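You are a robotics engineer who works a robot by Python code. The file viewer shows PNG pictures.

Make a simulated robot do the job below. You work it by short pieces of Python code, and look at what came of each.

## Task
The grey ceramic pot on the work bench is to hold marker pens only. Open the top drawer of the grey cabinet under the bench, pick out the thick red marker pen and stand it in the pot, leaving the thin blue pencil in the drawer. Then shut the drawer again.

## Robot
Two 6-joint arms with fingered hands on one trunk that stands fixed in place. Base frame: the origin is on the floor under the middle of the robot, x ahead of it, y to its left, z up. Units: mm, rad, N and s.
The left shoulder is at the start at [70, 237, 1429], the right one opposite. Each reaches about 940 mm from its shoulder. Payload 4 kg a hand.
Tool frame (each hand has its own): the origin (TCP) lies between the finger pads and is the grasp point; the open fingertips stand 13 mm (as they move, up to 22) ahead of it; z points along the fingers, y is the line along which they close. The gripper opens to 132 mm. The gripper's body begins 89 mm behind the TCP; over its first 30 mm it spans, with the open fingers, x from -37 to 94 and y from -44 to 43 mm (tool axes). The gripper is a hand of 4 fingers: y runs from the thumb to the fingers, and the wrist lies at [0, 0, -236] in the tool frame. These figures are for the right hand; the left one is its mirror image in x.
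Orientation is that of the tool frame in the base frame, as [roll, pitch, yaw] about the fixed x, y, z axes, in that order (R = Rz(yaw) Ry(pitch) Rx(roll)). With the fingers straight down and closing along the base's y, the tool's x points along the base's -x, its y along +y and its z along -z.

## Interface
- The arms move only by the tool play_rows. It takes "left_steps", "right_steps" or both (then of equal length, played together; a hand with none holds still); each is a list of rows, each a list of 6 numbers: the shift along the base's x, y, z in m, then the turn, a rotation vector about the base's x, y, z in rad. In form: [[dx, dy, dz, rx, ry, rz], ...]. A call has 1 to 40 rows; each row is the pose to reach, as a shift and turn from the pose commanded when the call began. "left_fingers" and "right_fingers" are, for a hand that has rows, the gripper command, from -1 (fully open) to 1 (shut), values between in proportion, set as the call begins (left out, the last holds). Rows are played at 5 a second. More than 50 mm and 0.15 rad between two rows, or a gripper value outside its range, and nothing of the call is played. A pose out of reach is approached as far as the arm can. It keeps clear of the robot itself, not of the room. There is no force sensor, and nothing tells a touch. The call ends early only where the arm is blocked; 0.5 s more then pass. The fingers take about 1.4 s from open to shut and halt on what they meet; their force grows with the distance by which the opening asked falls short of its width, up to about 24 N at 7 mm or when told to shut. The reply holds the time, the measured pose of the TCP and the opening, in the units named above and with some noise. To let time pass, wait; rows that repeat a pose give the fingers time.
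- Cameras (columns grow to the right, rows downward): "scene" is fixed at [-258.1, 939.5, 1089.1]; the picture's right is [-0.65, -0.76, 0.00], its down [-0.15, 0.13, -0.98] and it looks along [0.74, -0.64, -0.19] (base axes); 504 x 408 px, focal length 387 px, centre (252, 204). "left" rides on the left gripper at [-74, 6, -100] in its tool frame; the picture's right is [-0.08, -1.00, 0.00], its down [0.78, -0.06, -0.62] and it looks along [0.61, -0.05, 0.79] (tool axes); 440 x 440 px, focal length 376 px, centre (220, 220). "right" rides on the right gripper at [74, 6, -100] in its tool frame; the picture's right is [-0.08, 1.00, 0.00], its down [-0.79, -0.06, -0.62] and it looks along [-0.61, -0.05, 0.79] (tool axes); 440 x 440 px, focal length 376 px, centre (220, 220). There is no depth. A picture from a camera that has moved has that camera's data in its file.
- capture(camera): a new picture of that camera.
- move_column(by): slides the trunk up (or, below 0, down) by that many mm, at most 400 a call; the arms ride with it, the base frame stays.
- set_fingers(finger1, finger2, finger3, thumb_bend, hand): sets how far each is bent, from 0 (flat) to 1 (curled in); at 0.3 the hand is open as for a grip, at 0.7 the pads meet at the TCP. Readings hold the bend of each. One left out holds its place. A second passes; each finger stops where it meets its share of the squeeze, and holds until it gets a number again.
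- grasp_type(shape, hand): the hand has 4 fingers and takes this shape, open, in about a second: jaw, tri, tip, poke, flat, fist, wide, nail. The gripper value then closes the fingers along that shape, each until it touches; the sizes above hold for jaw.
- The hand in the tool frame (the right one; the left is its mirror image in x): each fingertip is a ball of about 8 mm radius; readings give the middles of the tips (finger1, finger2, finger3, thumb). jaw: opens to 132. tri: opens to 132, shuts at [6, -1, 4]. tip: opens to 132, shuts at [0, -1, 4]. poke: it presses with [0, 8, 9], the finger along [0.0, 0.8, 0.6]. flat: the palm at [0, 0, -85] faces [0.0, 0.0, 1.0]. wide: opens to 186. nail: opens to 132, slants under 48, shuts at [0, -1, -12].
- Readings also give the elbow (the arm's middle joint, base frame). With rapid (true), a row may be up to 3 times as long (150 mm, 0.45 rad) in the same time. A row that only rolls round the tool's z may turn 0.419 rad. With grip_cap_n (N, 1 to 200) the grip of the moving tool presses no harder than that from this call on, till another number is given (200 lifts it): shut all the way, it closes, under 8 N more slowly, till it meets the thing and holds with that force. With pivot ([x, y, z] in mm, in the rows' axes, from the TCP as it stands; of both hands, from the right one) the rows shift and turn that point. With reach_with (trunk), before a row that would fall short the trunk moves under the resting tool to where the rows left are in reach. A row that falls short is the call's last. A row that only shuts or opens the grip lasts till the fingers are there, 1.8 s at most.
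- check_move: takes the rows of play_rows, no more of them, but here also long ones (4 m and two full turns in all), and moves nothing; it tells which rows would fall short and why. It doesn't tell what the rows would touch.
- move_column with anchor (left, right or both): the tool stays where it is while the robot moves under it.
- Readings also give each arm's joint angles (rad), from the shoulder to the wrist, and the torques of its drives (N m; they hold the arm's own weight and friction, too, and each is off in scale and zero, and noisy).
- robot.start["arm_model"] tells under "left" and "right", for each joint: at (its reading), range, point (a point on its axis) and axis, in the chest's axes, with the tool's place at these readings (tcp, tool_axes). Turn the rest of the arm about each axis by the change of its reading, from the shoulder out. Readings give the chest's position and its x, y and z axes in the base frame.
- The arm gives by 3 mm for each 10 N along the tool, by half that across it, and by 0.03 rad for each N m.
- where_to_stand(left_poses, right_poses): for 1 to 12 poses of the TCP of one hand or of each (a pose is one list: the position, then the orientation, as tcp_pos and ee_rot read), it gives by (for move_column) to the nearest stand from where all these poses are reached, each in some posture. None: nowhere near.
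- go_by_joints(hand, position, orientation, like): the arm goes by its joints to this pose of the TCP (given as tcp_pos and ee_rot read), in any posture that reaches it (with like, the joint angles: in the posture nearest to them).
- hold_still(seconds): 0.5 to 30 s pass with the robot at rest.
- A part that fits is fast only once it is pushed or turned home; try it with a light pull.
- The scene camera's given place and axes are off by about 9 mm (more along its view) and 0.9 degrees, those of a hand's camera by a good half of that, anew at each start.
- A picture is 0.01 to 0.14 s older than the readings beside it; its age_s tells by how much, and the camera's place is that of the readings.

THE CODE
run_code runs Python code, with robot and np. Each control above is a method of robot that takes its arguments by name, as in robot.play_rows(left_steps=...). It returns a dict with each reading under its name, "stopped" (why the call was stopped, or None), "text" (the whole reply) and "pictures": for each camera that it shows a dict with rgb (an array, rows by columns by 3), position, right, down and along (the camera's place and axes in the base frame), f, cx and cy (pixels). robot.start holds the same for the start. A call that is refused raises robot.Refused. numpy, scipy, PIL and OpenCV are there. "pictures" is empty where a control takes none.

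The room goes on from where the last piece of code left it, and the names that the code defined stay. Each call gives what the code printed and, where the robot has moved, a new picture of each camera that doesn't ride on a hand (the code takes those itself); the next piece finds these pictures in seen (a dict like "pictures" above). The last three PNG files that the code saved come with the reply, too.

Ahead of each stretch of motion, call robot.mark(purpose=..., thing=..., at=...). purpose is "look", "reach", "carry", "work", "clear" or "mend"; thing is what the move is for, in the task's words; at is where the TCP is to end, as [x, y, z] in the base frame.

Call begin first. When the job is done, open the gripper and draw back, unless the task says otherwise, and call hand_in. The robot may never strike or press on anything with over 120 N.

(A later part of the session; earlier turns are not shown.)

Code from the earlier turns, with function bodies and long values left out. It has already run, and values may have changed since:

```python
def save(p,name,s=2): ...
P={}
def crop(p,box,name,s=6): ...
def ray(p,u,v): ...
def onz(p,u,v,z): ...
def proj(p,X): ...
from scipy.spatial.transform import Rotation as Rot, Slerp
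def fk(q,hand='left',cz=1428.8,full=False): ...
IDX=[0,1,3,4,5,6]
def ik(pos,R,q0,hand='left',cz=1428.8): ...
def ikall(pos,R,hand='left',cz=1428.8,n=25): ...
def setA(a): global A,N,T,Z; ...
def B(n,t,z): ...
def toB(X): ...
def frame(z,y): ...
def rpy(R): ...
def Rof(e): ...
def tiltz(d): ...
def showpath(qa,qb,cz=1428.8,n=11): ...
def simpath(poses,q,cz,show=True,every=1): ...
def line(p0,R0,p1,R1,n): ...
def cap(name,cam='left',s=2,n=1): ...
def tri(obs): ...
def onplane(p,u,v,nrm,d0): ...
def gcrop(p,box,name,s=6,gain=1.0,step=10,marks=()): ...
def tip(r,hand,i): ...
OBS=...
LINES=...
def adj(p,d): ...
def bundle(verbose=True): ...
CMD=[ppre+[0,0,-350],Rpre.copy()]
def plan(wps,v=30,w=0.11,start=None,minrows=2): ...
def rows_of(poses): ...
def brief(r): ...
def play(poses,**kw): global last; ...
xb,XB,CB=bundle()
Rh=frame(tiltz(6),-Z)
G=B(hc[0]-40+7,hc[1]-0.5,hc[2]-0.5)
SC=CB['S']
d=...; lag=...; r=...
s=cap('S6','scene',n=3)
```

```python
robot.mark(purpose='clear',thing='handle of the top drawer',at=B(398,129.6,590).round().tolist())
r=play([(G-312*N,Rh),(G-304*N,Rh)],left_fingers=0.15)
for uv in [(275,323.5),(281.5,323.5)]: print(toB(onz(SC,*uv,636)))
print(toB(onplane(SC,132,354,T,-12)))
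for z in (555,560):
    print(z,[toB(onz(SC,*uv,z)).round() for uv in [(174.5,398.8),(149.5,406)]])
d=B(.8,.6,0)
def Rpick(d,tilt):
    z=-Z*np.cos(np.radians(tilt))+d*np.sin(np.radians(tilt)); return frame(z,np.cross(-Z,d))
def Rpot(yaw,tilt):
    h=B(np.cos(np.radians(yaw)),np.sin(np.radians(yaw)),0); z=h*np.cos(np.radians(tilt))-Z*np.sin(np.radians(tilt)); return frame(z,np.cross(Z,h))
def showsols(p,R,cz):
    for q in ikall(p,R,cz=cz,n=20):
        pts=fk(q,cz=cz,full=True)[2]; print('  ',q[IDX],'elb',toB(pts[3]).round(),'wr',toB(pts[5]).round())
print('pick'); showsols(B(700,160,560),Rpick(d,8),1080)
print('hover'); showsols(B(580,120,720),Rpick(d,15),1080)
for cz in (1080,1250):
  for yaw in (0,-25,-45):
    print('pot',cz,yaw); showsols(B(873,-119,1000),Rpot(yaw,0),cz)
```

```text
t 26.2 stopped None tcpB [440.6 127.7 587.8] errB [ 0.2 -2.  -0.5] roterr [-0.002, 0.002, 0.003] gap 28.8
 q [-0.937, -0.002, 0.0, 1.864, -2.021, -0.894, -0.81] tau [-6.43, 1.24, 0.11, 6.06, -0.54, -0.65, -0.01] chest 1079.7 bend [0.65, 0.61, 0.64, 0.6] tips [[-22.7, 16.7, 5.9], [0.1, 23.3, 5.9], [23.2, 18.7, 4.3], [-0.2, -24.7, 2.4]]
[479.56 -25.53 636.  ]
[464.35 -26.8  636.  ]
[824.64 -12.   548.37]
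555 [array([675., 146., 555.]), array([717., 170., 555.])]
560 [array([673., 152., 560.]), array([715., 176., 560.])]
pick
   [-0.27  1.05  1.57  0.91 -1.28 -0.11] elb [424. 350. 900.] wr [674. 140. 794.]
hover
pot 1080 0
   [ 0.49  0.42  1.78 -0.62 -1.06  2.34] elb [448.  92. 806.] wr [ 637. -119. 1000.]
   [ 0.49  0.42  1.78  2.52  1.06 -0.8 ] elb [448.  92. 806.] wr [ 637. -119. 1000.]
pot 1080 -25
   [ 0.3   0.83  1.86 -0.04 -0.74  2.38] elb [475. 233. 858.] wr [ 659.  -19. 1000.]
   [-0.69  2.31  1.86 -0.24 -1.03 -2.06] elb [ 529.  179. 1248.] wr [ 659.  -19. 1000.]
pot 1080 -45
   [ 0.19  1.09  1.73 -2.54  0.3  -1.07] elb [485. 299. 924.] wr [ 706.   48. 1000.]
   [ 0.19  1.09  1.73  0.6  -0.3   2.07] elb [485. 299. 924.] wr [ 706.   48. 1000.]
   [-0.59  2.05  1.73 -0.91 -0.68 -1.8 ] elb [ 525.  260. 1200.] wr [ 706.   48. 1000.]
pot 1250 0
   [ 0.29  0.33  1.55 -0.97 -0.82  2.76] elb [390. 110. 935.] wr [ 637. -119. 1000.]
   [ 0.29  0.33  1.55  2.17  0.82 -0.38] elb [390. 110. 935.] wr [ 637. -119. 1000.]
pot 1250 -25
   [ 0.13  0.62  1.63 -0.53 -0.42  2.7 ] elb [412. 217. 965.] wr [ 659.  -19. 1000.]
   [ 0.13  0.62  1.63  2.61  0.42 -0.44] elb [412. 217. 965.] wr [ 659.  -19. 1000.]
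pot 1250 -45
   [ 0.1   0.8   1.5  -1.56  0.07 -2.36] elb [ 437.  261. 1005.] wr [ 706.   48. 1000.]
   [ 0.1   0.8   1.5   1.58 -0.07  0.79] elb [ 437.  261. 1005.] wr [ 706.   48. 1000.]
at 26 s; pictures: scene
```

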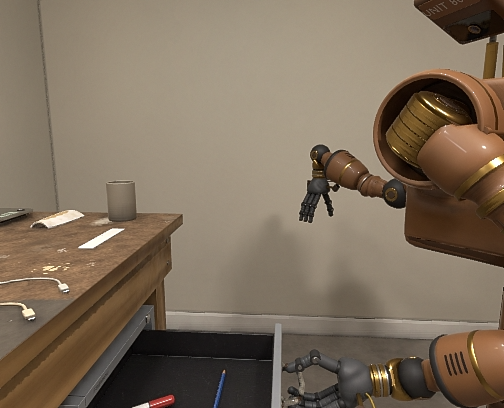

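```python
qn=np.array(last['left_joint angles'])
for cz in (1200,1240):
    dz=cz-1080
    print('cz',cz)
    st=(B(398,129.6,590+dz),Rh)
    q,_=ik(*st,qn,cz=cz)
    Rp=Rpick(d,8)
    ps=plan([(B(640,135,690),Rp)],v=35,w=.13,start=st)
    qs=simpath(ps,q,cz,every=3)
    ps=plan([(B(698,160,560),Rp)],v=35,w=.13,start=ps[-1])
    qs=simpath(ps,qs[-1],cz,every=3)
```

```text
cz 1200
0 [401. 130. 710.] [-1.   -0.11  1.87 -2.15 -0.9  -0.72] dq 0.03 e 0.000 elb [-10. 290. 980.] wr [166. 125. 737.]
3 [436. 130. 707.] [-0.9  -0.12  1.97 -1.74 -0.92 -0.87] dq 0.15 e 0.000 elb [  3. 272. 955.] wr [212.  80. 762.]
6 [474. 131. 704.] [-0.77 -0.05  2.06 -1.28 -1.11 -1.  ] dq 0.15 e 0.000 elb [ 45. 266. 921.] wr [276.  44. 798.]
9 [513. 132. 701.] [-0.61  0.15  2.12 -0.83 -1.42 -0.94] dq 0.15 e 0.000 elb [128. 282. 892.] wr [351.  27. 838.]
12 [551. 133. 697.] [-0.48  0.45  2.11 -0.32 -1.68 -0.62] dq 0.18 e 0.000 elb [241. 314. 900.] wr [433.  31. 875.]
15 [589. 134. 694.] [-0.41  0.78  2.02  0.26 -1.65 -0.2 ] dq 0.19 e 0.000 elb [342. 349. 954.] wr [515.  56. 905.]
18 [627. 135. 691.] [-0.41  1.05  1.87  0.75 -1.38  0.08] dq 0.15 e 0.000 elb [ 406.  369. 1025.] wr [591.  98. 922.]
20 [640. 135. 690.] [-0.42  1.11  1.8   0.89 -1.28  0.12] dq 0.04 e 0.000 elb [ 418.  371. 1043.] wr [614. 115. 924.]
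0 [643. 136. 684.] [-0.4   1.08  1.78  0.87 -1.28  0.09] dq 0.03 e 0.000 elb [ 414.  368. 1033.] wr [617. 117. 918.]
3 [675. 150. 612.] [-0.23  0.84  1.48  0.72 -1.26 -0.17] dq 0.11 e 0.000 elb [390. 324. 961.] wr [648. 130. 846.]
6 [698. 160. 560.] [-0.09  0.73  1.22  0.64 -1.17 -0.34] dq 0.04 e 0.000 elb [391. 282. 931.] wr [672. 140. 794.]
cz 1240
0 [401. 130. 749.] [-0.99 -0.11  1.87 -2.15 -0.9  -0.72] dq 0.03 e 0.000 elb [ -10.  290. 1020.] wr [166. 125. 776.]
3 [436. 130. 741.] [-0.89 -0.12  1.94 -1.75 -0.93 -0.85] dq 0.15 e 0.000 elb [  5. 271. 992.] wr [212.  80. 795.]
6 [474. 131. 731.] [-0.75 -0.04  2.02 -1.29 -1.1  -0.97] dq 0.15 e 0.000 elb [ 48. 264. 958.] wr [276.  44. 825.]
9 [513. 132. 722.] [-0.6   0.14  2.06 -0.85 -1.38 -0.9 ] dq 0.15 e 0.000 elb [127. 277. 930.] wr [351.  27. 859.]
12 [551. 133. 712.] [-0.47  0.4   2.04 -0.36 -1.61 -0.63] dq 0.17 e 0.000 elb [229. 304. 932.] wr [433.  31. 890.]
15 [589. 134. 703.] [-0.39  0.68  1.94  0.17 -1.6  -0.26] dq 0.17 e 0.000 elb [322. 334. 972.] wr [515.  56. 913.]
18 [627. 135. 693.] [-0.36  0.9   1.78  0.63 -1.38 -0.02] dq 0.14 e 0.000 elb [ 380.  351. 1021.] wr [591.  98. 924.]
20 [640. 135. 690.] [-0.35  0.95  1.71  0.77 -1.3   0.01] dq 0.03 e 0.000 elb [ 392.  354. 1033.] wr [614. 115. 924.]
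0 [643. 136. 684.] [-0.33  0.93  1.68  0.75 -1.3  -0.01] dq 0.03 e 0.000 elb [ 390.  350. 1026.] wr [617. 117. 918.]
3 [675. 150. 612.] [-0.17  0.75  1.35  0.64 -1.21 -0.25] dq 0.13 e 0.000 elb [379. 299. 975.] wr [648. 130. 846.]
6 [698. 160. 560.] [-0.01  0.65  1.05  0.59 -1.09 -0.42] dq 0.04 e 0.000 elb [390. 252. 955.] wr [672. 140. 794.]
at 26 s; pictures: none, as the robot has not moved
```

```python
r=play(plan([(B(396,129.6,590),Rh)],v=25))
print(r['left_finger_gap'])
robot.mark(purpose='reach',thing='red marker pen',at=B(698,160,560).round().tolist())
r=robot.move_column(by=140); CMD[0]=CMD[0]+[0,0,140]; brief(r)
r=robot.grasp_type(shape='tri',hand='left'); brief(r)
Rp=Rpick(d,8)
ps=plan([(B(635,128,680),Rp)],v=35,w=.125)
print(robot.check_move(left_steps=rows_of(ps))['text'])
```

```text
t 27.7 stopped None tcpB [396.  129.  589.4] errB [ 0.  -0.6 -0.6] roterr [-0.002, 0.002, 0.003] gap 55.2
 q [-1.005, -0.11, 0.0, 1.859, -2.187, -0.902, -0.709] tau [-7.52, 0.57, 0.06, 5.98, -0.56, -0.68, -0.01] chest 1079.7 bend [0.53, 0.53, 0.53, 0.53] tips [[-23.4, 35.5, 4.6], [-0.2, 36.6, 4.9], [22.8, 35.8, 5.1], [0.1, -37.2, 4.0]]
55.2
t 29.9 stopped None tcpB [395.4 129.  730.5] errB [-0.6 -0.6  0.5] roterr [-0.002, 0.002, 0.003] gap 55.2
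 q [-1.007, -0.112, 0.0, 1.862, -2.189, -0.899, -0.709] tau [-7.67, -0.15, 0.31, 5.97, -0.39, -0.56, -0.05] chest 1218.9 bend [0.53, 0.53, 0.53, 0.53] tips [[-23.4, 35.5, 4.6], [-0.2, 36.6, 4.9], [22.8, 35.8, 5.1], [0.1, -37.2, 4.0]]
t 30.9 stopped None tcpB [396.2 127.8 729.1] errB [ 0.2 -1.8 -0.9] roterr [-0.002, 0.002, 0.003] gap 130.9
 q [-1.009, -0.112, 0.0, 1.866, -2.187, -0.899, -0.71] tau [-7.62, 0.12, 0.07, 6.13, -0.52, -0.64, -0.01] chest 1219.0 bend [0.31, 0.31, 0.08, 0.32] tips [[-23.2, 72.7, 5.3], [0.2, 72.9, 6.2], [22.5, 94.5, -5.6], [-0.1, -72.4, 4.9]]
every row is in reach
left fingertips at the last pose, as now bent (base frame): [[429.0, 506.0, 672.0], [432.0, 529.0, 674.0], [457.0, 547.0, 689.0], [288.0, 549.0, 675.0]]
at 31 s; pictures: scene
```

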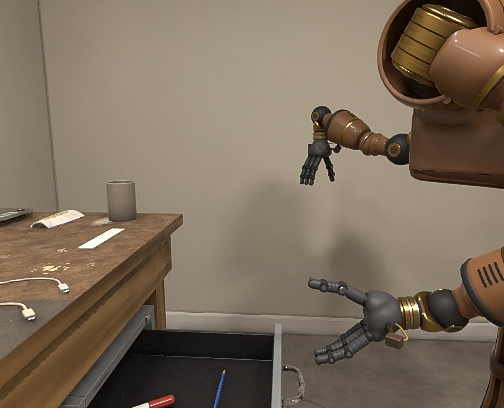

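```python
BOX={'front':((464,-24,537),(480,286,637)),'handle':((418,70,582),(464,190,595)),'wallR':((480,-21,540),(830,-12,615)),'wallL':((480,273,540),(830,282,615)),
 'rail':((777,-47,637),(1200,330,660)),'apron':((765,-168,710),(1300,1200,831)),'top':((739,-198,830),(1400,1200,859)),'pot':((838,-155,859),(908,-84,956))}
def handpts(gap=50,f3=(23,103,-10)):
    g=gap/2+8; S_=[]
    for x,yy,zz in [(-23,g,5),(0,g,5),(0,-g,4),f3]:
        base=np.array([x,np.sign(yy)*30,-88.]); tp=np.array([x,yy,zz])
        for s in np.linspace(0,1,6): S_.append((base+(tp-base)*s+[0,np.sign(yy)*14*np.sin(np.pi*s),0],9 if s==1 else 12))
    S_+=[(np.array([0,0,-112.]),48),(np.array([0,0,-160.]),32),(np.array([0,0,-200.]),38),(np.array([0,0,-236.]),42),(np.array([-78,6,-104.]),24)]
    return S_
def clear(poses,qs=None,cz=None,extra=(),**kw):
    res={}
    for i,(p,R) in enumerate(poses):
        sp=[(p+R@c,r_) for c,r_ in handpts(**kw)+list(extra)]
        if qs is not None:
            pts=fk(qs[i],cz=cz,full=True)[2]
            sp+=[(pts[5]+(pts[3]-pts[5])*s,r_) for s,r_ in ((.15,42),(.3,55),(.5,65),(.75,60),(1,60))]
        for j,(c,r_) in enumerate(sp):
            b=toB(c)
            for k,(lo,hi) in BOX.items():
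                dd=np.linalg.norm(np.maximum(0,np.maximum(np.array(lo)-b,b-np.array(hi))))-r_
                if dd<res.get(k,(1e9,))[0]: res[k]=(round(dd),i,j)
    return res
qn=np.array(r['left_joint angles']); cz=1219
ps=plan([(B(635,128,680),Rp)],v=35,w=.125); print(clear(ps,gap=100))
sl=Slerp([0,1],Rot.from_matrix([Rh,Rp]))
ps=plan([(B(470,129,752),sl(.42).as_matrix()),(B(635,128,680),Rp)],v=35,w=.125)
qs=simpath(ps,qn,cz,every=4); print(clear(ps,qs,cz,gap=80))
ps2=plan([(B(698,160,560),Rp)],start=ps[-1]); print(clear(ps2,simpath(ps2,qs[-1],cz,show=False),cz))
```

```text
{'front': (0, 7, 23), 'handle': (29, 3, 23), 'wallR': (54, 9, 23), 'wallL': (107, 21, 17), 'rail': (62, 21, 23), 'apron': (45, 21, 23), 'top': (75, 21, 24), 'pot': (234, 21, 21)}
0 [398. 130. 732.] [-1.01 -0.12  1.88 -2.16 -0.9  -0.72] dq 0.03 e 0.000 elb [ -14.  290. 1002.] wr [163. 125. 758.]
4 [427. 129. 747.] [-0.94 -0.19  2.07 -1.68 -0.91 -0.92] dq 0.14 e 0.000 elb [-19. 258. 985.] wr [208.  68. 812.]
8 [466. 129. 752.] [-0.76 -0.08  2.22 -1.12 -1.23 -1.07] dq 0.14 e 0.000 elb [ 39. 257. 939.] wr [286.  30. 869.]
12 [513. 129. 744.] [-0.55  0.32  2.24 -0.5  -1.7  -0.76] dq 0.18 e 0.000 elb [188. 305. 913.] wr [386.  25. 914.]
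16 [570. 128. 719.] [-0.44  0.77  2.08  0.26 -1.68 -0.15] dq 0.18 e 0.000 elb [336. 353. 974.] wr [498.  53. 931.]
20 [631. 128. 683.] [-0.36  0.96  1.78  0.75 -1.34  0.05] dq 0.08 e 0.000 elb [ 394.  357. 1017.] wr [602. 104. 916.]
21 [635. 128. 680.] [-0.36  0.97  1.75  0.78 -1.32  0.04] dq 0.03 e 0.000 elb [ 395.  356. 1017.] wr [609. 108. 914.]
{'front': (42, 7, 23), 'handle': (46, 0, 23), 'wallR': (87, 8, 23), 'wallL': (114, 21, 17), 'rail': (62, 21, 23), 'apron': (45, 21, 23), 'top': (75, 21, 24), 'pot': (234, 21, 21)}
{'front': (114, 3, 28), 'handle': (148, 4, 28), 'wallR': (80, 2, 23), 'wallL': (68, 6, 15), 'rail': (15, 4, 21), 'apron': (39, 1, 22), 'top': (34, 6, 27), 'pot': (236, 0, 21)}
at 31 s; pictures: none, as the robot has not moved
```

```python
r=play(ps,left_fingers=0.3)
p=cap('L7',n=3); R7=r
```

```text
t 35.9 stopped None tcpB [633.3 126.2 679.9] errB [-1.7 -1.8 -0.1] roterr [0.002, 0.002, 0.002] gap 45.8
 q [-0.36, 0.967, 0.0, 1.759, 0.773, -1.33, 0.054] tau [6.86, 16.84, 0.04, 4.64, -0.15, 0.06, 0.03] chest 1219.0 bend [0.56, 0.56, 0.01, 0.56] tips [[-23.1, 30.6, 4.5], [-0.1, 30.9, 5.0], [23.0, 102.4, -12.7], [-0.7, -32.5, 2.8]]
at 36 s; pictures: scene, L7.png
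```

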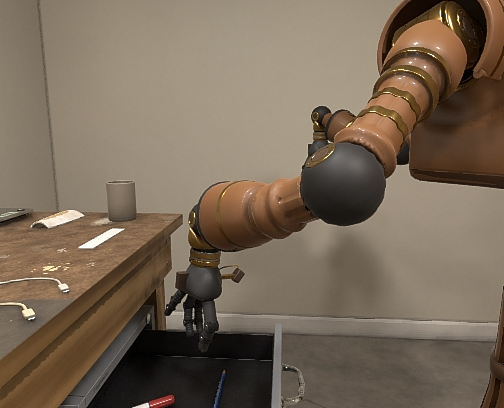

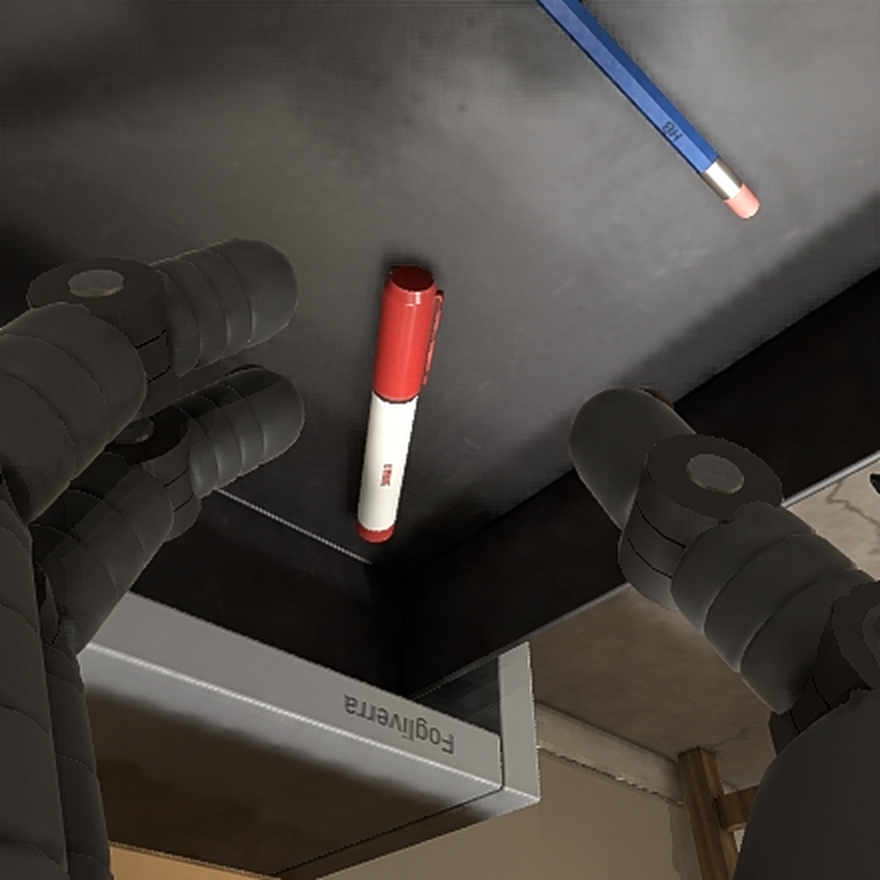

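```python
gcrop(P['L7'],(160,120,250,285),'c1.png',7,1.2,10)
s=cap('S7','scene',n=4,s=1)
gcrop(s,(120,380,190,408),'c2.png',14,1.2,5)
C7=adj(P['L7'],xb[6:12])
for uv in [(269.5,400),(251,394),(250,367)]: print(toB(onplane(C7,*uv,N,777.5)).round(1))
```

```text
[777.5 305.9 660.8]
[777.5 285.1 661.1]
[777.5 285.5 639.9]
at 36 s; pictures: c1.png, S7.png, c2.png
```

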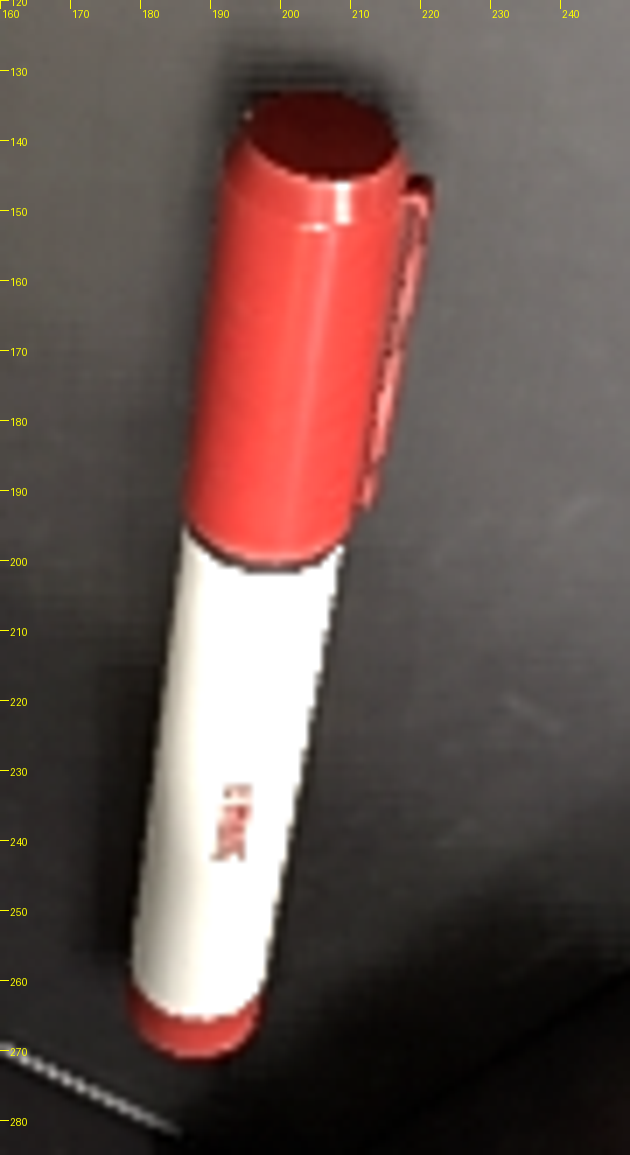

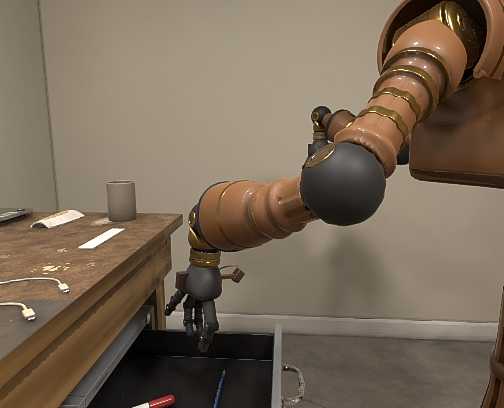

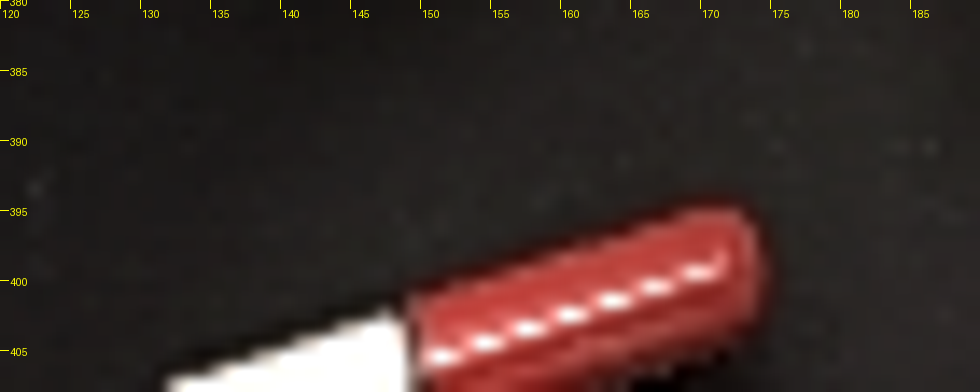

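```python
OBS['cabL']={'S':(40+268/7,280+880/7),'L7':(269.5,400)}
OBS['railL']={'S':(40+315/7,280+820/7),'L7':(251,394)}
OBS['capend']={'S':(173,399),'L7':(205.8,139.3)}
OBS['junc']={'S':(148.3,406.5),'L7':(198.2,194.5)}
LINES+=[('cabc','t','L7',(269.5,400)),('cabc','t','L7',(50,323))]
xb,XB,CB=bundle()
C7=CB['L7']; SC=CB['S']
for z in (554,557,560):
    a=onz(C7,205.8,139.3,z); j=onz(C7,198.2,194.5,z); b=onz(C7,187.8,265.5,z)
    print(z,toB(a),toB(j),toB(b),np.linalg.norm(b-a),np.linalg.norm(j-a),np.degrees(np.arctan2(*toB(b-a)[[1,0]])))
    for X,w in ((onz(C7,201.5,170,z),25.2),(onz(C7,193.5,225,z),21.3)): print('  dia',w*((X-C7['position'])@C7['along'])/376)
print([toB(onplane(C7,*uv,T,273)) for uv in [(440,133),(337,200),(392,251),(264,318)]])
print([toB(onz(C7,*uv,548)) for uv in [(440,133),(337,200),(110,245),(185,281),(203,290)]])
```

```text
cost 12.864732237504013 A 44.93814671439366 scene [16.71  7.26 29.32] [ 0.77 -0.34 -0.07] hand [ 0.5  -2.53  0.78] [ 0.14 -0.08  0.  ]
lock [774.1   0.8 649.7] {'S': [0.4, 1.1], 'L1': [0.2, 0.2], 'L2': [-0.1, 0.1], 'L3': [0.1, -0.2]}
cabc [777.7 -46.4 660.2] {'S': [0.0, -0.0], 'L1': [-0.3, -0.2], 'L2': [0.3, 0.1], 'L3': [-0.2, 0.1]}
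gapTR [777.1 -23.7 638.4] {'S': [0.3, -0.7], 'L1': [0.3, -0.2], 'L2': [0.1, -0.3], 'L3': [-0.2, 0.2]}
screw2 [ 765.  -133.6  740.4] {'S': [0.1, 0.2], 'L1': [0.1, -0.1], 'L2': [0.0, 0.2], 'L3': [0.0, -0.1]}
screw1 [ 766.8 -136.   799.3] {'S': [0.0, 0.0], 'L1': [0.0, 0.0]}
apron [ 766.  -167.2  711.2] {'S': [-0.5, 0.5], 'L1': [-0.0, 0.0], 'L2': [-0.2, -0.0], 'L3': [0.2, 0.2]}
corner [ 739.6 -197.   859.2] {'S': [-0.5, -0.4], 'L1': [-0.1, 0.0]}
cornerlo [ 738.4 -196.4  831.4] {'S': [-0.0, 0.2], 'L1': [-0.1, 0.0]}
pottop [ 872.7 -118.   955.6] {'S': [0.1, -0.6], 'L1': [-0.3, -0.1]}
hR [777.9  75.  589.3] {'S': [0.2, -0.5], 'L2': [-0.1, -0.2]}
hL [777.9 185.2 589.5] {'S': [0.0, -0.1], 'L2': [-0.0, -0.0]}
h2R [776.7  76.  489.7] {'S': [-0.1, 0.6], 'L2': [0.2, 0.2]}
cabL [777.9 308.2 660.1] {'S': [-0.1, -0.1], 'L7': [0.0, -0.1]}
railL [778.2 287.7 660.2] {'S': [-0.3, -0.4], 'L7': [0.1, -0.2]}
capend [676.5 152.5 560.4] {'S': [-0.2, -0.1], 'L7': [0.0, -0.0]}
junc [716.6 178.6 561.2] {'S': [0.1, 0.1], 'L7': [-0.0, 0.1]}
[[0.2, 0.3], [0.3, 0.1], [0.2, -0.4], [0.1, -0.4], [-0.4, -0.5], [-0.2, 0.3], [-0.4, -0.1], [-0.1, 0.4], [0.5, 1.2]]
554 [680.02 155.11 554.  ] [721.81 182.45 554.  ] [797.36 231.16 554.  ] 139.8324437853538 49.93761787298994 32.94684847247409
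  dia 18.008823864604047
  dia 17.563912445570804
557 [678.4 153.9 557. ] [719.61 180.85 557.  ] [794.09 228.88 557.  ] 137.8567474717538 49.23204794321679 32.94684847247408
  dia 17.75437671372549
  dia 17.31575145995309
560 [676.79 152.69 560.  ] [717.4  179.25 560.  ] [790.81 226.59 560.  ] 135.8810511581539 48.52647801344386 32.94684847247409
  dia 17.499929562846937
  dia 17.06759047433538
[array([575.  , 273.  , 546.38]), array([658.58, 273.  , 545.76]), array([633.38, 273.  , 613.45]), array([745.66, 273.  , 613.92])]
[array([574.93, 271.5 , 548.  ]), array([657.64, 270.93, 548.  ]), array([826.92, 164.94, 548.  ]), array([826.1 , 249.41, 548.  ]), array([826.39, 273.11, 548.  ])]
at 36 s; pictures: none, as the robot has not moved
```

```python
ang=np.radians(33); d=B(np.cos(ang),np.sin(ang),0)
Rp=Rpick(d,2)
E=onz(C7,205.8,139.3,559)
GP=E+33*d; GP[2]=562
print(toB(GP))
qn=np.array(R7['left_joint angles'])
ps=plan([(GP-25*d+38*Z,Rp)],v=25); qs=simpath(ps,qn,cz,show=False); print(clear(ps,qs,cz,gap=40))
ps2=plan([(GP,Rp)],v=15,start=ps[-1]); print(clear(ps2,simpath(ps2,qs[-1],cz,show=False),cz,gap=40))
```

```text
[705.   171.07 562.  ]
{'front': (126, 3, 28), 'handle': (164, 5, 28), 'wallR': (82, 3, 23), 'wallL': (71, 5, 15), 'rail': (12, 5, 22), 'apron': (36, 2, 21), 'top': (20, 5, 27), 'pot': (236, 0, 21)}
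{'front': (129, 0, 28), 'handle': (163, 2, 28), 'wallR': (87, 0, 23), 'wallL': (55, 5, 14), 'rail': (10, 3, 20), 'apron': (25, 5, 27), 'top': (9, 3, 27), 'pot': (246, 0, 27)}
at 36 s; pictures: none, as the robot has not moved
```

```python
def Rgrip(d): return Rot.from_rotvec(-T*np.radians(5)).as_matrix()@Rpick(d,0)
Rp=Rgrip(d); print(toB(Rp[:,2]))
GP=E+32*d; GP[2]=562
ps=plan([(GP-28*d+32*Z,Rp)],v=25); qs=simpath(ps,qn,cz,show=False); c1=clear(ps,qs,cz,gap=40); print(c1)
ps2=plan([(GP,Rp)],v=15,start=ps[-1]); print(clear(ps2,simpath(ps2,qs[-1],cz,show=False),cz,gap=40))
assert toB(Rp[:,2])[0]>0 and min(v[0] for v in c1.values())>10
robot.mark(purpose='reach',thing='red marker pen',at=GP.round().tolist())
r=play(ps,left_fingers=0.4)
p=cap('L8',n=3); R8=r
C8=adj(p,xb[6:12])
print([proj(C8,onz(C7,*uv,559)) for uv in [(205.8,139.3),(198.2,194.5),(187.8,265.5)]])
```

```text
[ 0.09  0.   -1.  ]
{'front': (116, 4, 28), 'handle': (151, 6, 28), 'wallR': (80, 3, 23), 'wallL': (71, 6, 15), 'rail': (17, 6, 22), 'apron': (39, 2, 21), 'top': (37, 6, 27), 'pot': (236, 0, 21)}
{'front': (118, 0, 28), 'handle': (151, 0, 28), 'wallR': (86, 0, 23), 'wallL': (55, 4, 14), 'rail': (11, 4, 20), 'apron': (31, 4, 24), 'top': (22, 4, 27), 'pot': (258, 0, 27)}
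t 37.8 stopped None tcpB [682.  153.5 593.1] errB [ 1.3 -1.7 -0.9] roterr [-0.004, 0.001, -0.005] gap 39.2
 q [-0.176, 0.798, 0.0, 1.316, 0.798, -1.148, -0.387] tau [9.18, 16.72, 0.25, 4.35, -0.02, 0.22, 0.01] chest 1219.0 bend [0.58, 0.58, 0.0, 0.58] tips [[-22.7, 27.9, 5.9], [0.3, 28.4, 4.6], [22.7, 102.5, -12.0], [0.6, -29.1, 3.1]]
[array([230.79, 151.68]), array([221.9 , 239.93]), array([211.13, 337.96])]
at 38 s; pictures: scene, L8.png
```

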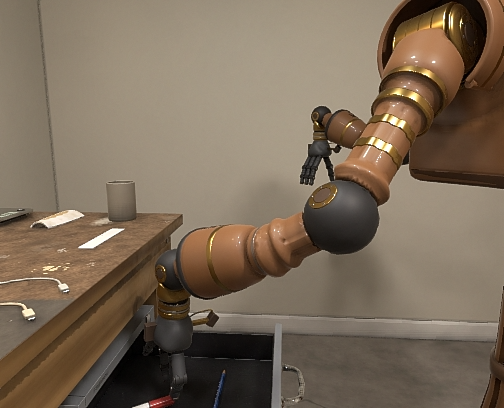

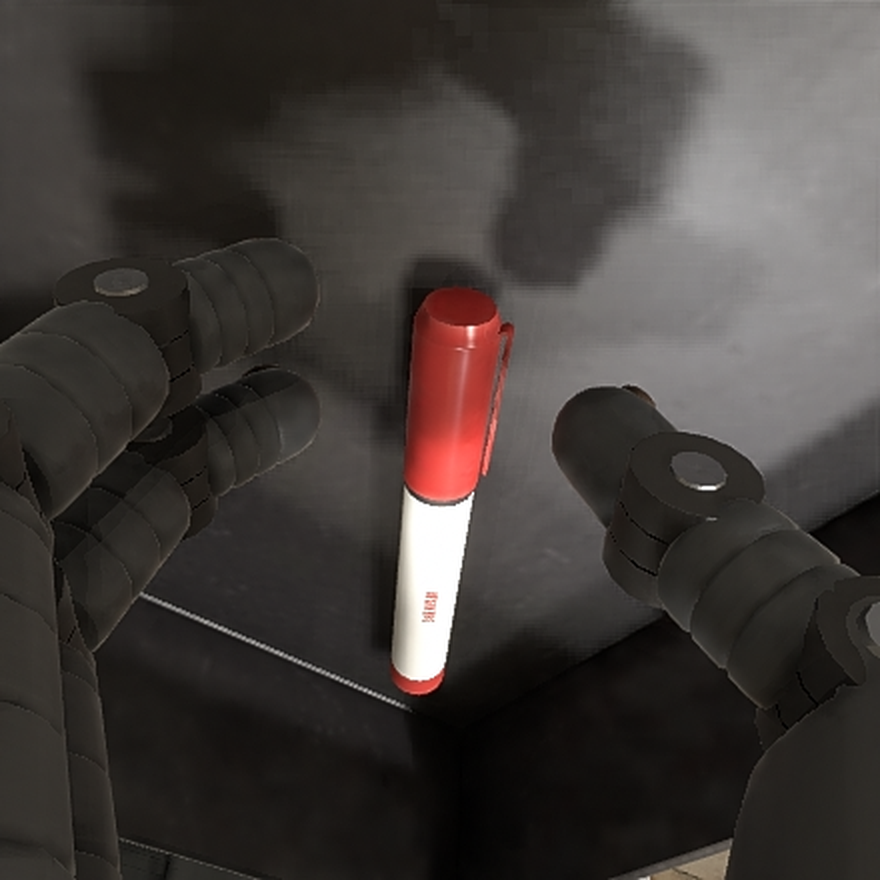

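```python
gcrop(P['L8'],(180,135,280,355),'c1.png',5,1.2,10)
OBS['capend']['L8']=(231.2,153.8); OBS['junc']['L8']=(220.3,241.5)
OBS['far']={'L7':(187.8,265.5),'L8':(209,339.5)}
xb,XB,CB=bundle(False)
for n in ('capend','junc','far'): print(n,toB(XB[n]),{k:(proj(CB[k],XB[n])-uv).round(1).tolist() for k,uv in OBS[n].items()})
print(xb[6:9],np.degrees(xb[9:12]))
C8=CB['L8'];C7=CB['L7']
for z in (548,551): print(z,[toB(onz(C7,*uv,z)) for uv in [(110,245),(185,281)]],[toB(onz(C8,*uv,z)) for uv in [(70,297.5),(204,354)]])
# fingertips as seen vs. readings
for i in (0,1,3): 
    X=tip(R8,'left',i); print(i,proj(C8,X),8*376/((X-C8['position'])@C8['along']))
gcrop(P['L8'],(80,100,360,280),'c2.png',4,2.0,20,marks=[proj(C8,tip(R8,'left',i)) for i in (0,1,3)])
```

```text
capend [676.48 153.32 560.32] {'S': [-0.2, -0.0], 'L7': [0.6, 0.3], 'L8': [-0.3, -0.2]}
junc [716.86 178.92 560.94] {'S': [0.1, 0.1], 'L7': [-0.3, 0.0], 'L8': [0.2, 0.0]}
far [789.23 225.19 561.74] {'L7': [-0.6, -0.1], 'L8': [0.4, 0.1]}
[ 0.63 -3.14  0.74] [ 0.07 -0.1  -0.  ]
548 [array([827.08, 165.35, 548.  ]), array([826.32, 249.91, 548.  ])] [array([828.03, 144.01, 548.  ]), array([827.25, 246.78, 548.  ])]
551 [array([823.48, 164.03, 551.  ]), array([822.72, 247.43, 551.  ])] [array([823.36, 143.24, 551.  ]), array([822.59, 243.78, 551.  ])]
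0 [133.1  141.73] 26.448762026288055
1 [135.25 205.65] 23.721211071693123
3 [304.01 219.71] 23.403473102926778
at 38 s; pictures: c1.png, c2.png
```

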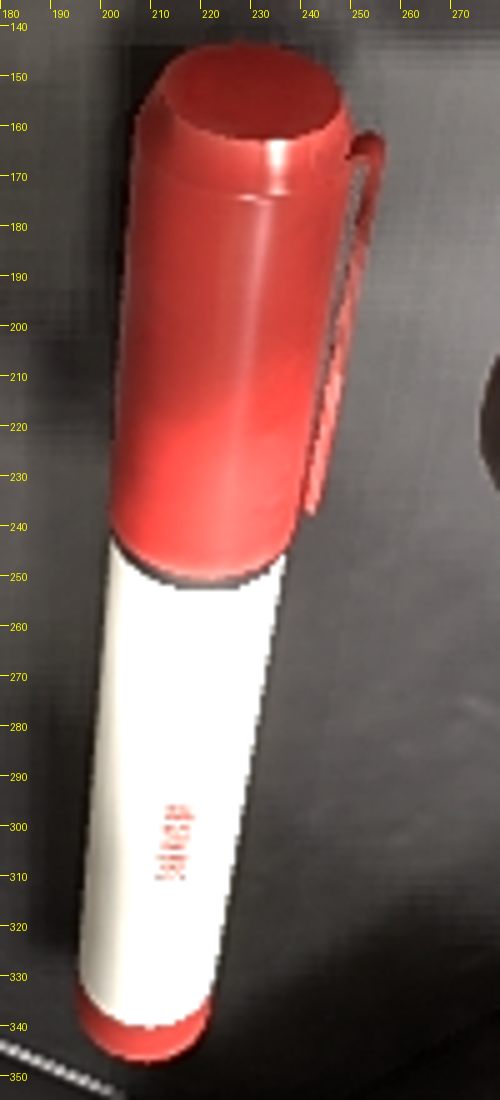

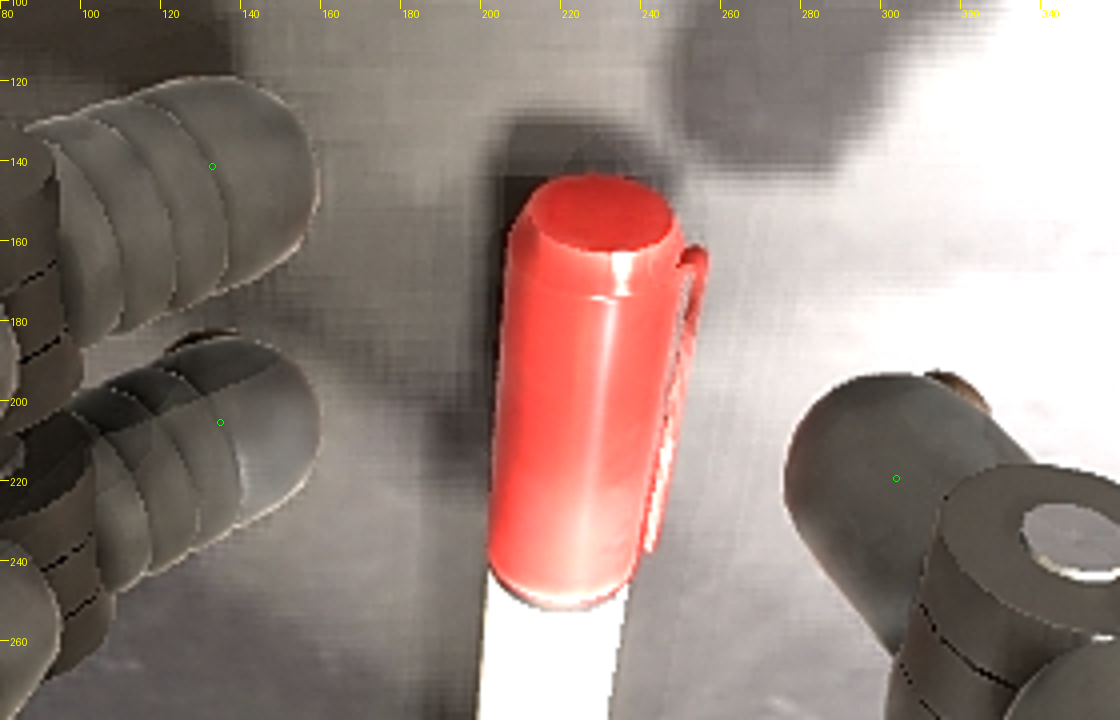

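```python
E=XB['capend']; dd=XB['far']-E; dd[2]=0; d=dd/np.linalg.norm(dd); print(np.degrees(np.arctan2(*toB(d)[[1,0]])))
Rp=Rgrip(d)
GP=E+32*d-1.5*Rp[:,1]; GP[2]=565
robot.mark(purpose='reach',thing='red marker pen',at=GP.round().tolist())
r=play(plan([(GP-5*d+10*Z,Rp),(GP,Rp)],v=14))
p=cap('L9',n=2); R9=r
pos=np.array(r['left_tcp_pos']);R=Rof(r['left_ee_rot'])
print('marker in tool',[ (R.T@(XB[n]-pos)).round(1) for n in ('capend','junc','far')])
```

```text
32.514356354753225
t 39.2 stopped None tcpB [704.5 168.5 565.2] errB [ 1.8 -3.3  0.2] roterr [-0.001, 0.001, 0.0] gap 39.3
 q [-0.07, 0.745, 0.0, 1.107, 0.785, -1.093, -0.539] tau [9.23, 17.62, 0.17, 3.47, 0.26, 0.03, -0.02] chest 1219.0 bend [0.58, 0.58, 0.0, 0.58] tips [[-22.7, 27.9, 5.9], [0.3, 28.4, 4.6], [22.7, 102.5, -12.0], [0.6, -29.1, 3.1]]
marker in tool [array([-32. ,  -2.4,   2.5]), array([15.7, -2.4,  5.3]), array([101.4,  -2.6,  10.7])]
at 39 s; pictures: scene, L9.png
```

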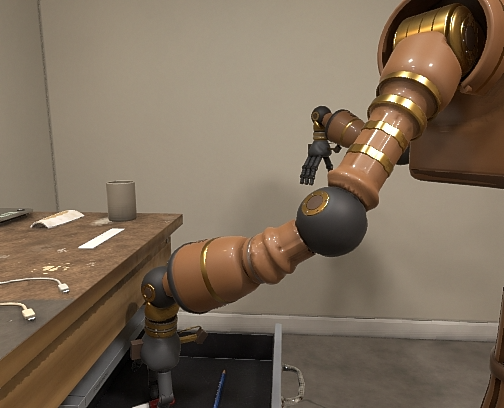

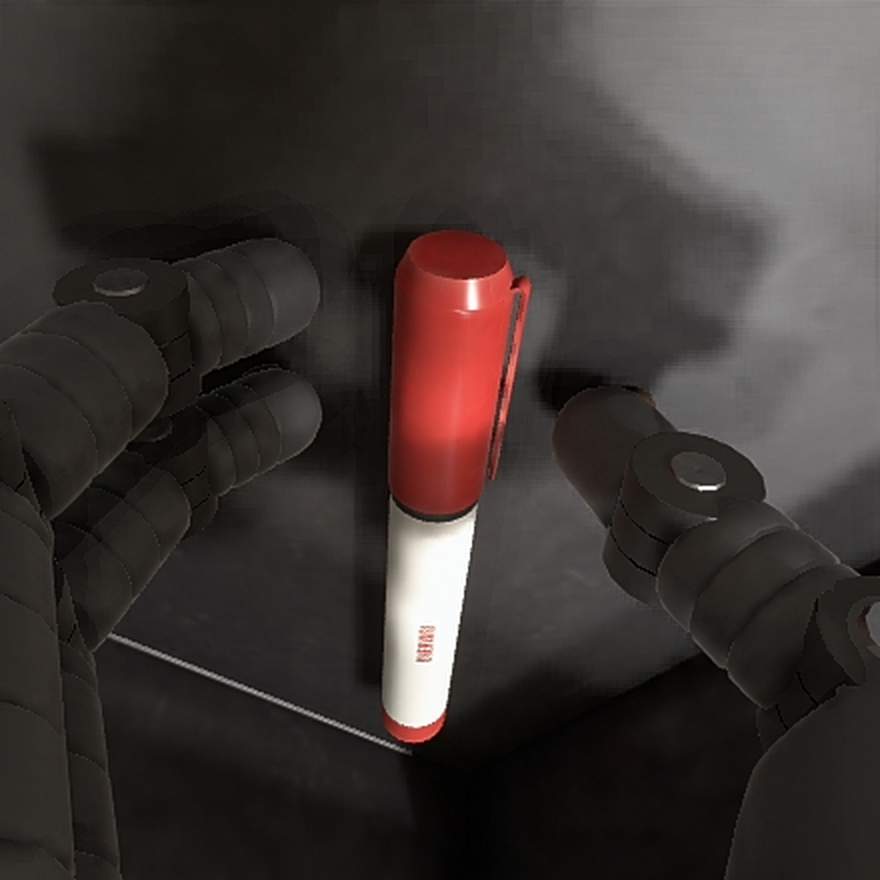

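```python
GP2=GP-1.0*Z-1.0*Rp[:,1]
r=play([(GP2,Rp)]*3,left_fingers=0.84)
p=cap('L10',n=2); R10=r
```

```text
t 40.3 stopped None tcpB [702.  171.1 564.6] errB [-0.1 -1.5  0.6] roterr [-0.001, 0.001, 0.0] gap 16.8
 q [-0.077, 0.747, 0.0, 1.11, 0.787, -1.087, -0.538] tau [9.41, 16.84, 0.19, 4.09, 0.08, 0.32, 0.01] chest 1218.9 bend [0.68, 0.66, 0.07, 0.65] tips [[-23.2, 11.4, 3.4], [0.4, 15.3, 4.8], [22.8, 97.0, -6.9], [-0.5, -16.8, 3.2]]
at 40 s; pictures: scene, L10.png
```

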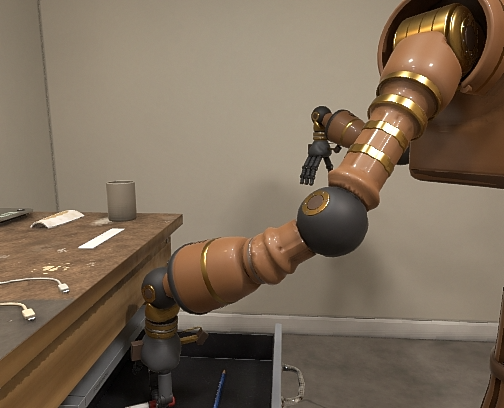

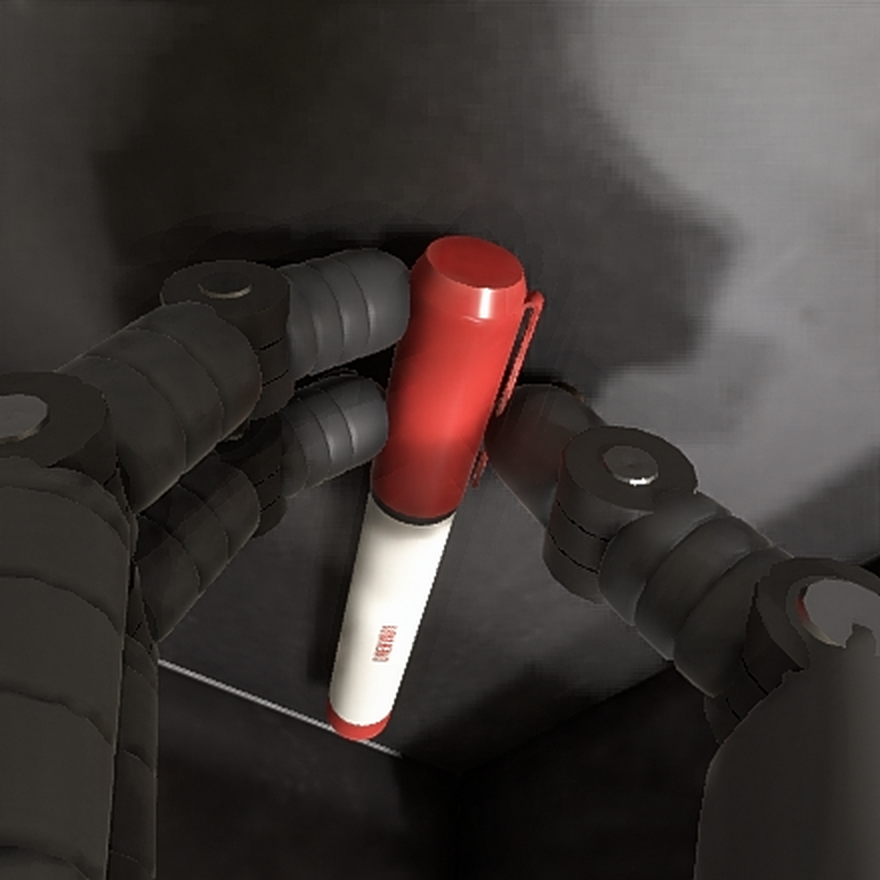

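```python
def markerpts(a=(-32,-6,3),b=(101,16,10)): return [(np.array(a)+(np.array(b)-np.array(a))*s,9) for s in np.linspace(0,1,8)]
qn=np.array(R10['left_joint angles'])
ps=plan([(GP2+12*Z-4*N,Rp),(GP2+45*Z-50*N,Rp),(GP2+95*Z-85*N,Rp)],v=18)
qs=simpath(ps,qn,cz,show=False); c1=clear(ps,qs,cz,gap=18,extra=markerpts()); print(c1)
assert min(v[0] for v in c1.values())>8
robot.mark(purpose='carry',thing='red marker pen',at=B(873,-118,977).round().tolist())
r=play(ps)
p=cap('L11',n=3); R11=r
```

```text
{'front': (98, 5, 28), 'handle': (127, 9, 29), 'wallR': (101, 0, 23), 'wallL': (51, 5, 36), 'rail': (10, 1, 21), 'apron': (32, 0, 24), 'top': (22, 0, 27), 'pot': (264, 0, 27)}
t 42.6 stopped None tcpB [617.2 170.7 657.3] errB [ 0.1 -1.9 -1.7] roterr [-0.001, -0.002, -0.0] gap 15.4
 q [-0.597, 1.147, 0.0, 1.728, 0.974, -0.995, -0.009] tau [6.39, 15.83, 0.24, 2.57, 0.02, 0.15, -0.08] chest 1219.0 bend [0.68, 0.65, 0.27, 0.65] tips [[-23.6, 12.5, 4.7], [-0.1, 15.8, 5.7], [22.8, 76.1, 4.3], [0.4, -16.3, 2.5]]
at 43 s; pictures: scene, L11.png
```

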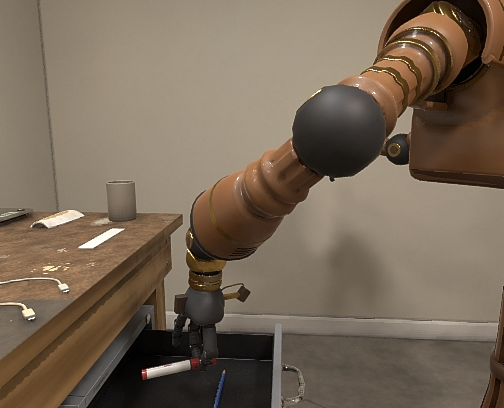

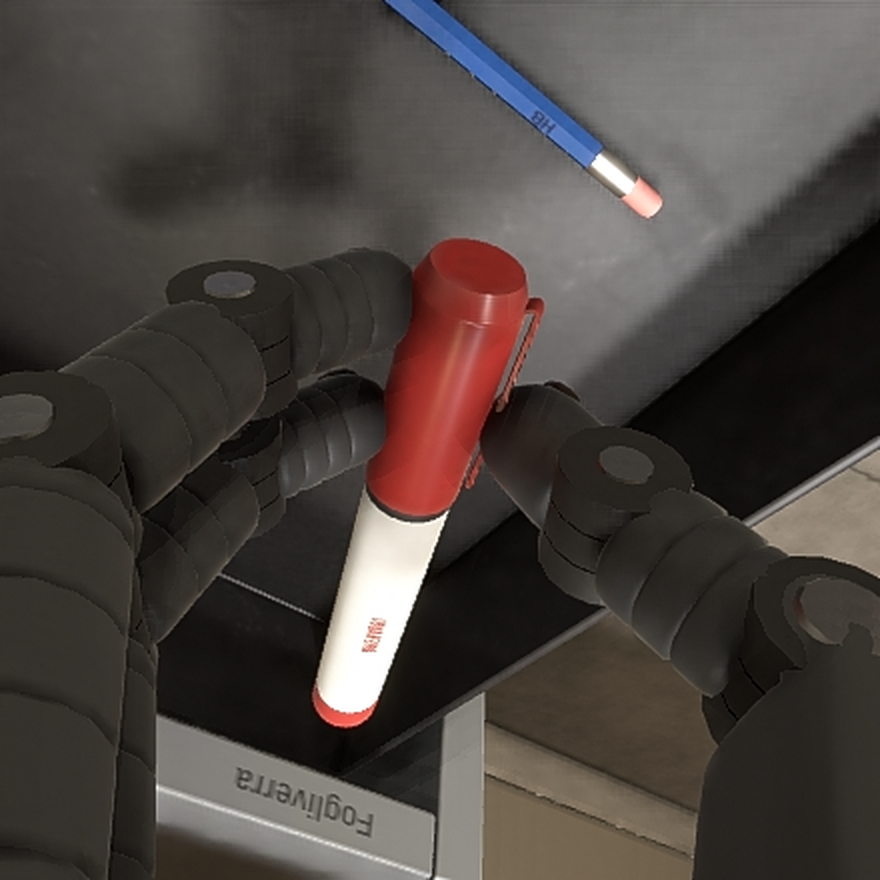

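```python
s=cap('S11','scene',n=3,s=1); gcrop(s,(130,335,230,395),'c2.png',9,1.3,10)
C11=adj(P['L11'],xb[6:12]); SC=CB['S']
pos=np.array(R11['left_tcp_pos']);R=Rof(R11['left_ee_rot'])
far,e=tri([(SC,142.3,374.6),(C11,172.3,353.5)]); jn,e2=tri([(SC,191.3,364),(C11,204.8,246.5)])
ft=R.T@(far-pos); jt=R.T@(jn-pos); print(ft,e,jt,e2)
m=(ft-jt)/np.linalg.norm(ft-jt); print(m,np.linalg.norm(ft-jt))
def Rstand(yaw,m):
    R0=Rpot(yaw,0); v=R0@m; ax=np.cross(v,-Z); return Rot.from_rotvec(ax/np.linalg.norm(ax)*np.arccos(v@-Z)).as_matrix()@R0
qn=np.array(R11['left_joint angles'])
for yaw in (10,0,-10,-20):
    Rs=Rstand(yaw,m)
    for z in (1090,977):
        print(yaw,z); showsols(B(873,-118,z),Rs,cz)
```

```text
[102.11  16.02  12.56] [[-0.5, -0.8], [2.2, -2.7]] [16.3   2.72  3.08] [[-0.8, -0.8], [3.8, -4.4]]
[0.98 0.15 0.11] 87.34526597142194
10 1090
   [ 0.53  0.3   1.67 -0.79 -1.18  2.55] elb [433.  51. 940.] wr [ 641. -157. 1116.]
   [ 0.53  0.3   1.67  2.35  1.18 -0.6 ] elb [433.  52. 940.] wr [ 641. -157. 1116.]
10 977
   [ 0.4   0.26  1.52  2.19  1.03 -0.34] elb [398.  68. 913.] wr [ 641. -157. 1003.]
   [ 0.4   0.26  1.52 -0.95 -1.03  2.8 ] elb [398.  68. 913.] wr [ 641. -157. 1003.]
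0 1090
   [ 0.45  0.42  1.76 -0.56 -1.1   2.5 ] elb [440. 101. 938.] wr [ 638. -116. 1116.]
   [ 0.45  0.42  1.76  2.58  1.1  -0.65] elb [440. 101. 938.] wr [ 638. -116. 1116.]
0 977
   [ 0.32  0.36  1.62 -0.75 -0.91  2.73] elb [400. 113. 910.] wr [ 638. -116. 1003.]
   [ 0.32  0.36  1.62  2.39  0.91 -0.41] elb [400. 113. 910.] wr [ 638. -116. 1003.]
-10 1090
   [ 0.37  0.57  1.82 -0.31 -1.    2.48] elb [451. 156. 949.] wr [ 642.  -75. 1116.]
   [ 0.37  0.57  1.82  2.83  1.   -0.66] elb [451. 156. 949.] wr [ 642.  -75. 1116.]
-10 977
   [ 0.24  0.48  1.67 -0.54 -0.78  2.68] elb [408. 161. 918.] wr [ 642.  -75. 1003.]
   [ 0.24  0.48  1.67  2.6   0.78 -0.46] elb [408. 161. 918.] wr [ 642.  -75. 1003.]
-20 1090
   [ 0.3   0.73  1.84 -0.08 -0.85  2.48] elb [462. 211. 973.] wr [ 653.  -36. 1116.]
   [-0.79  2.41  1.84 -0.08 -1.04 -1.88] elb [ 534.  139. 1386.] wr [ 653.  -36. 1116.]
-20 977
   [ 0.17  0.61  1.69 -0.33 -0.62  2.63] elb [419. 206. 935.] wr [ 653.  -36. 1003.]
   [ 0.17  0.61  1.69  2.82  0.62 -0.51] elb [419. 206. 935.] wr [ 653.  -36. 1003.]
   [-1.13  2.53  1.69 -0.11 -1.19 -1.63] elb [ 559.   66. 1316.] wr [ 653.  -36. 1003.]
at 43 s; pictures: S11.png, c2.png
```

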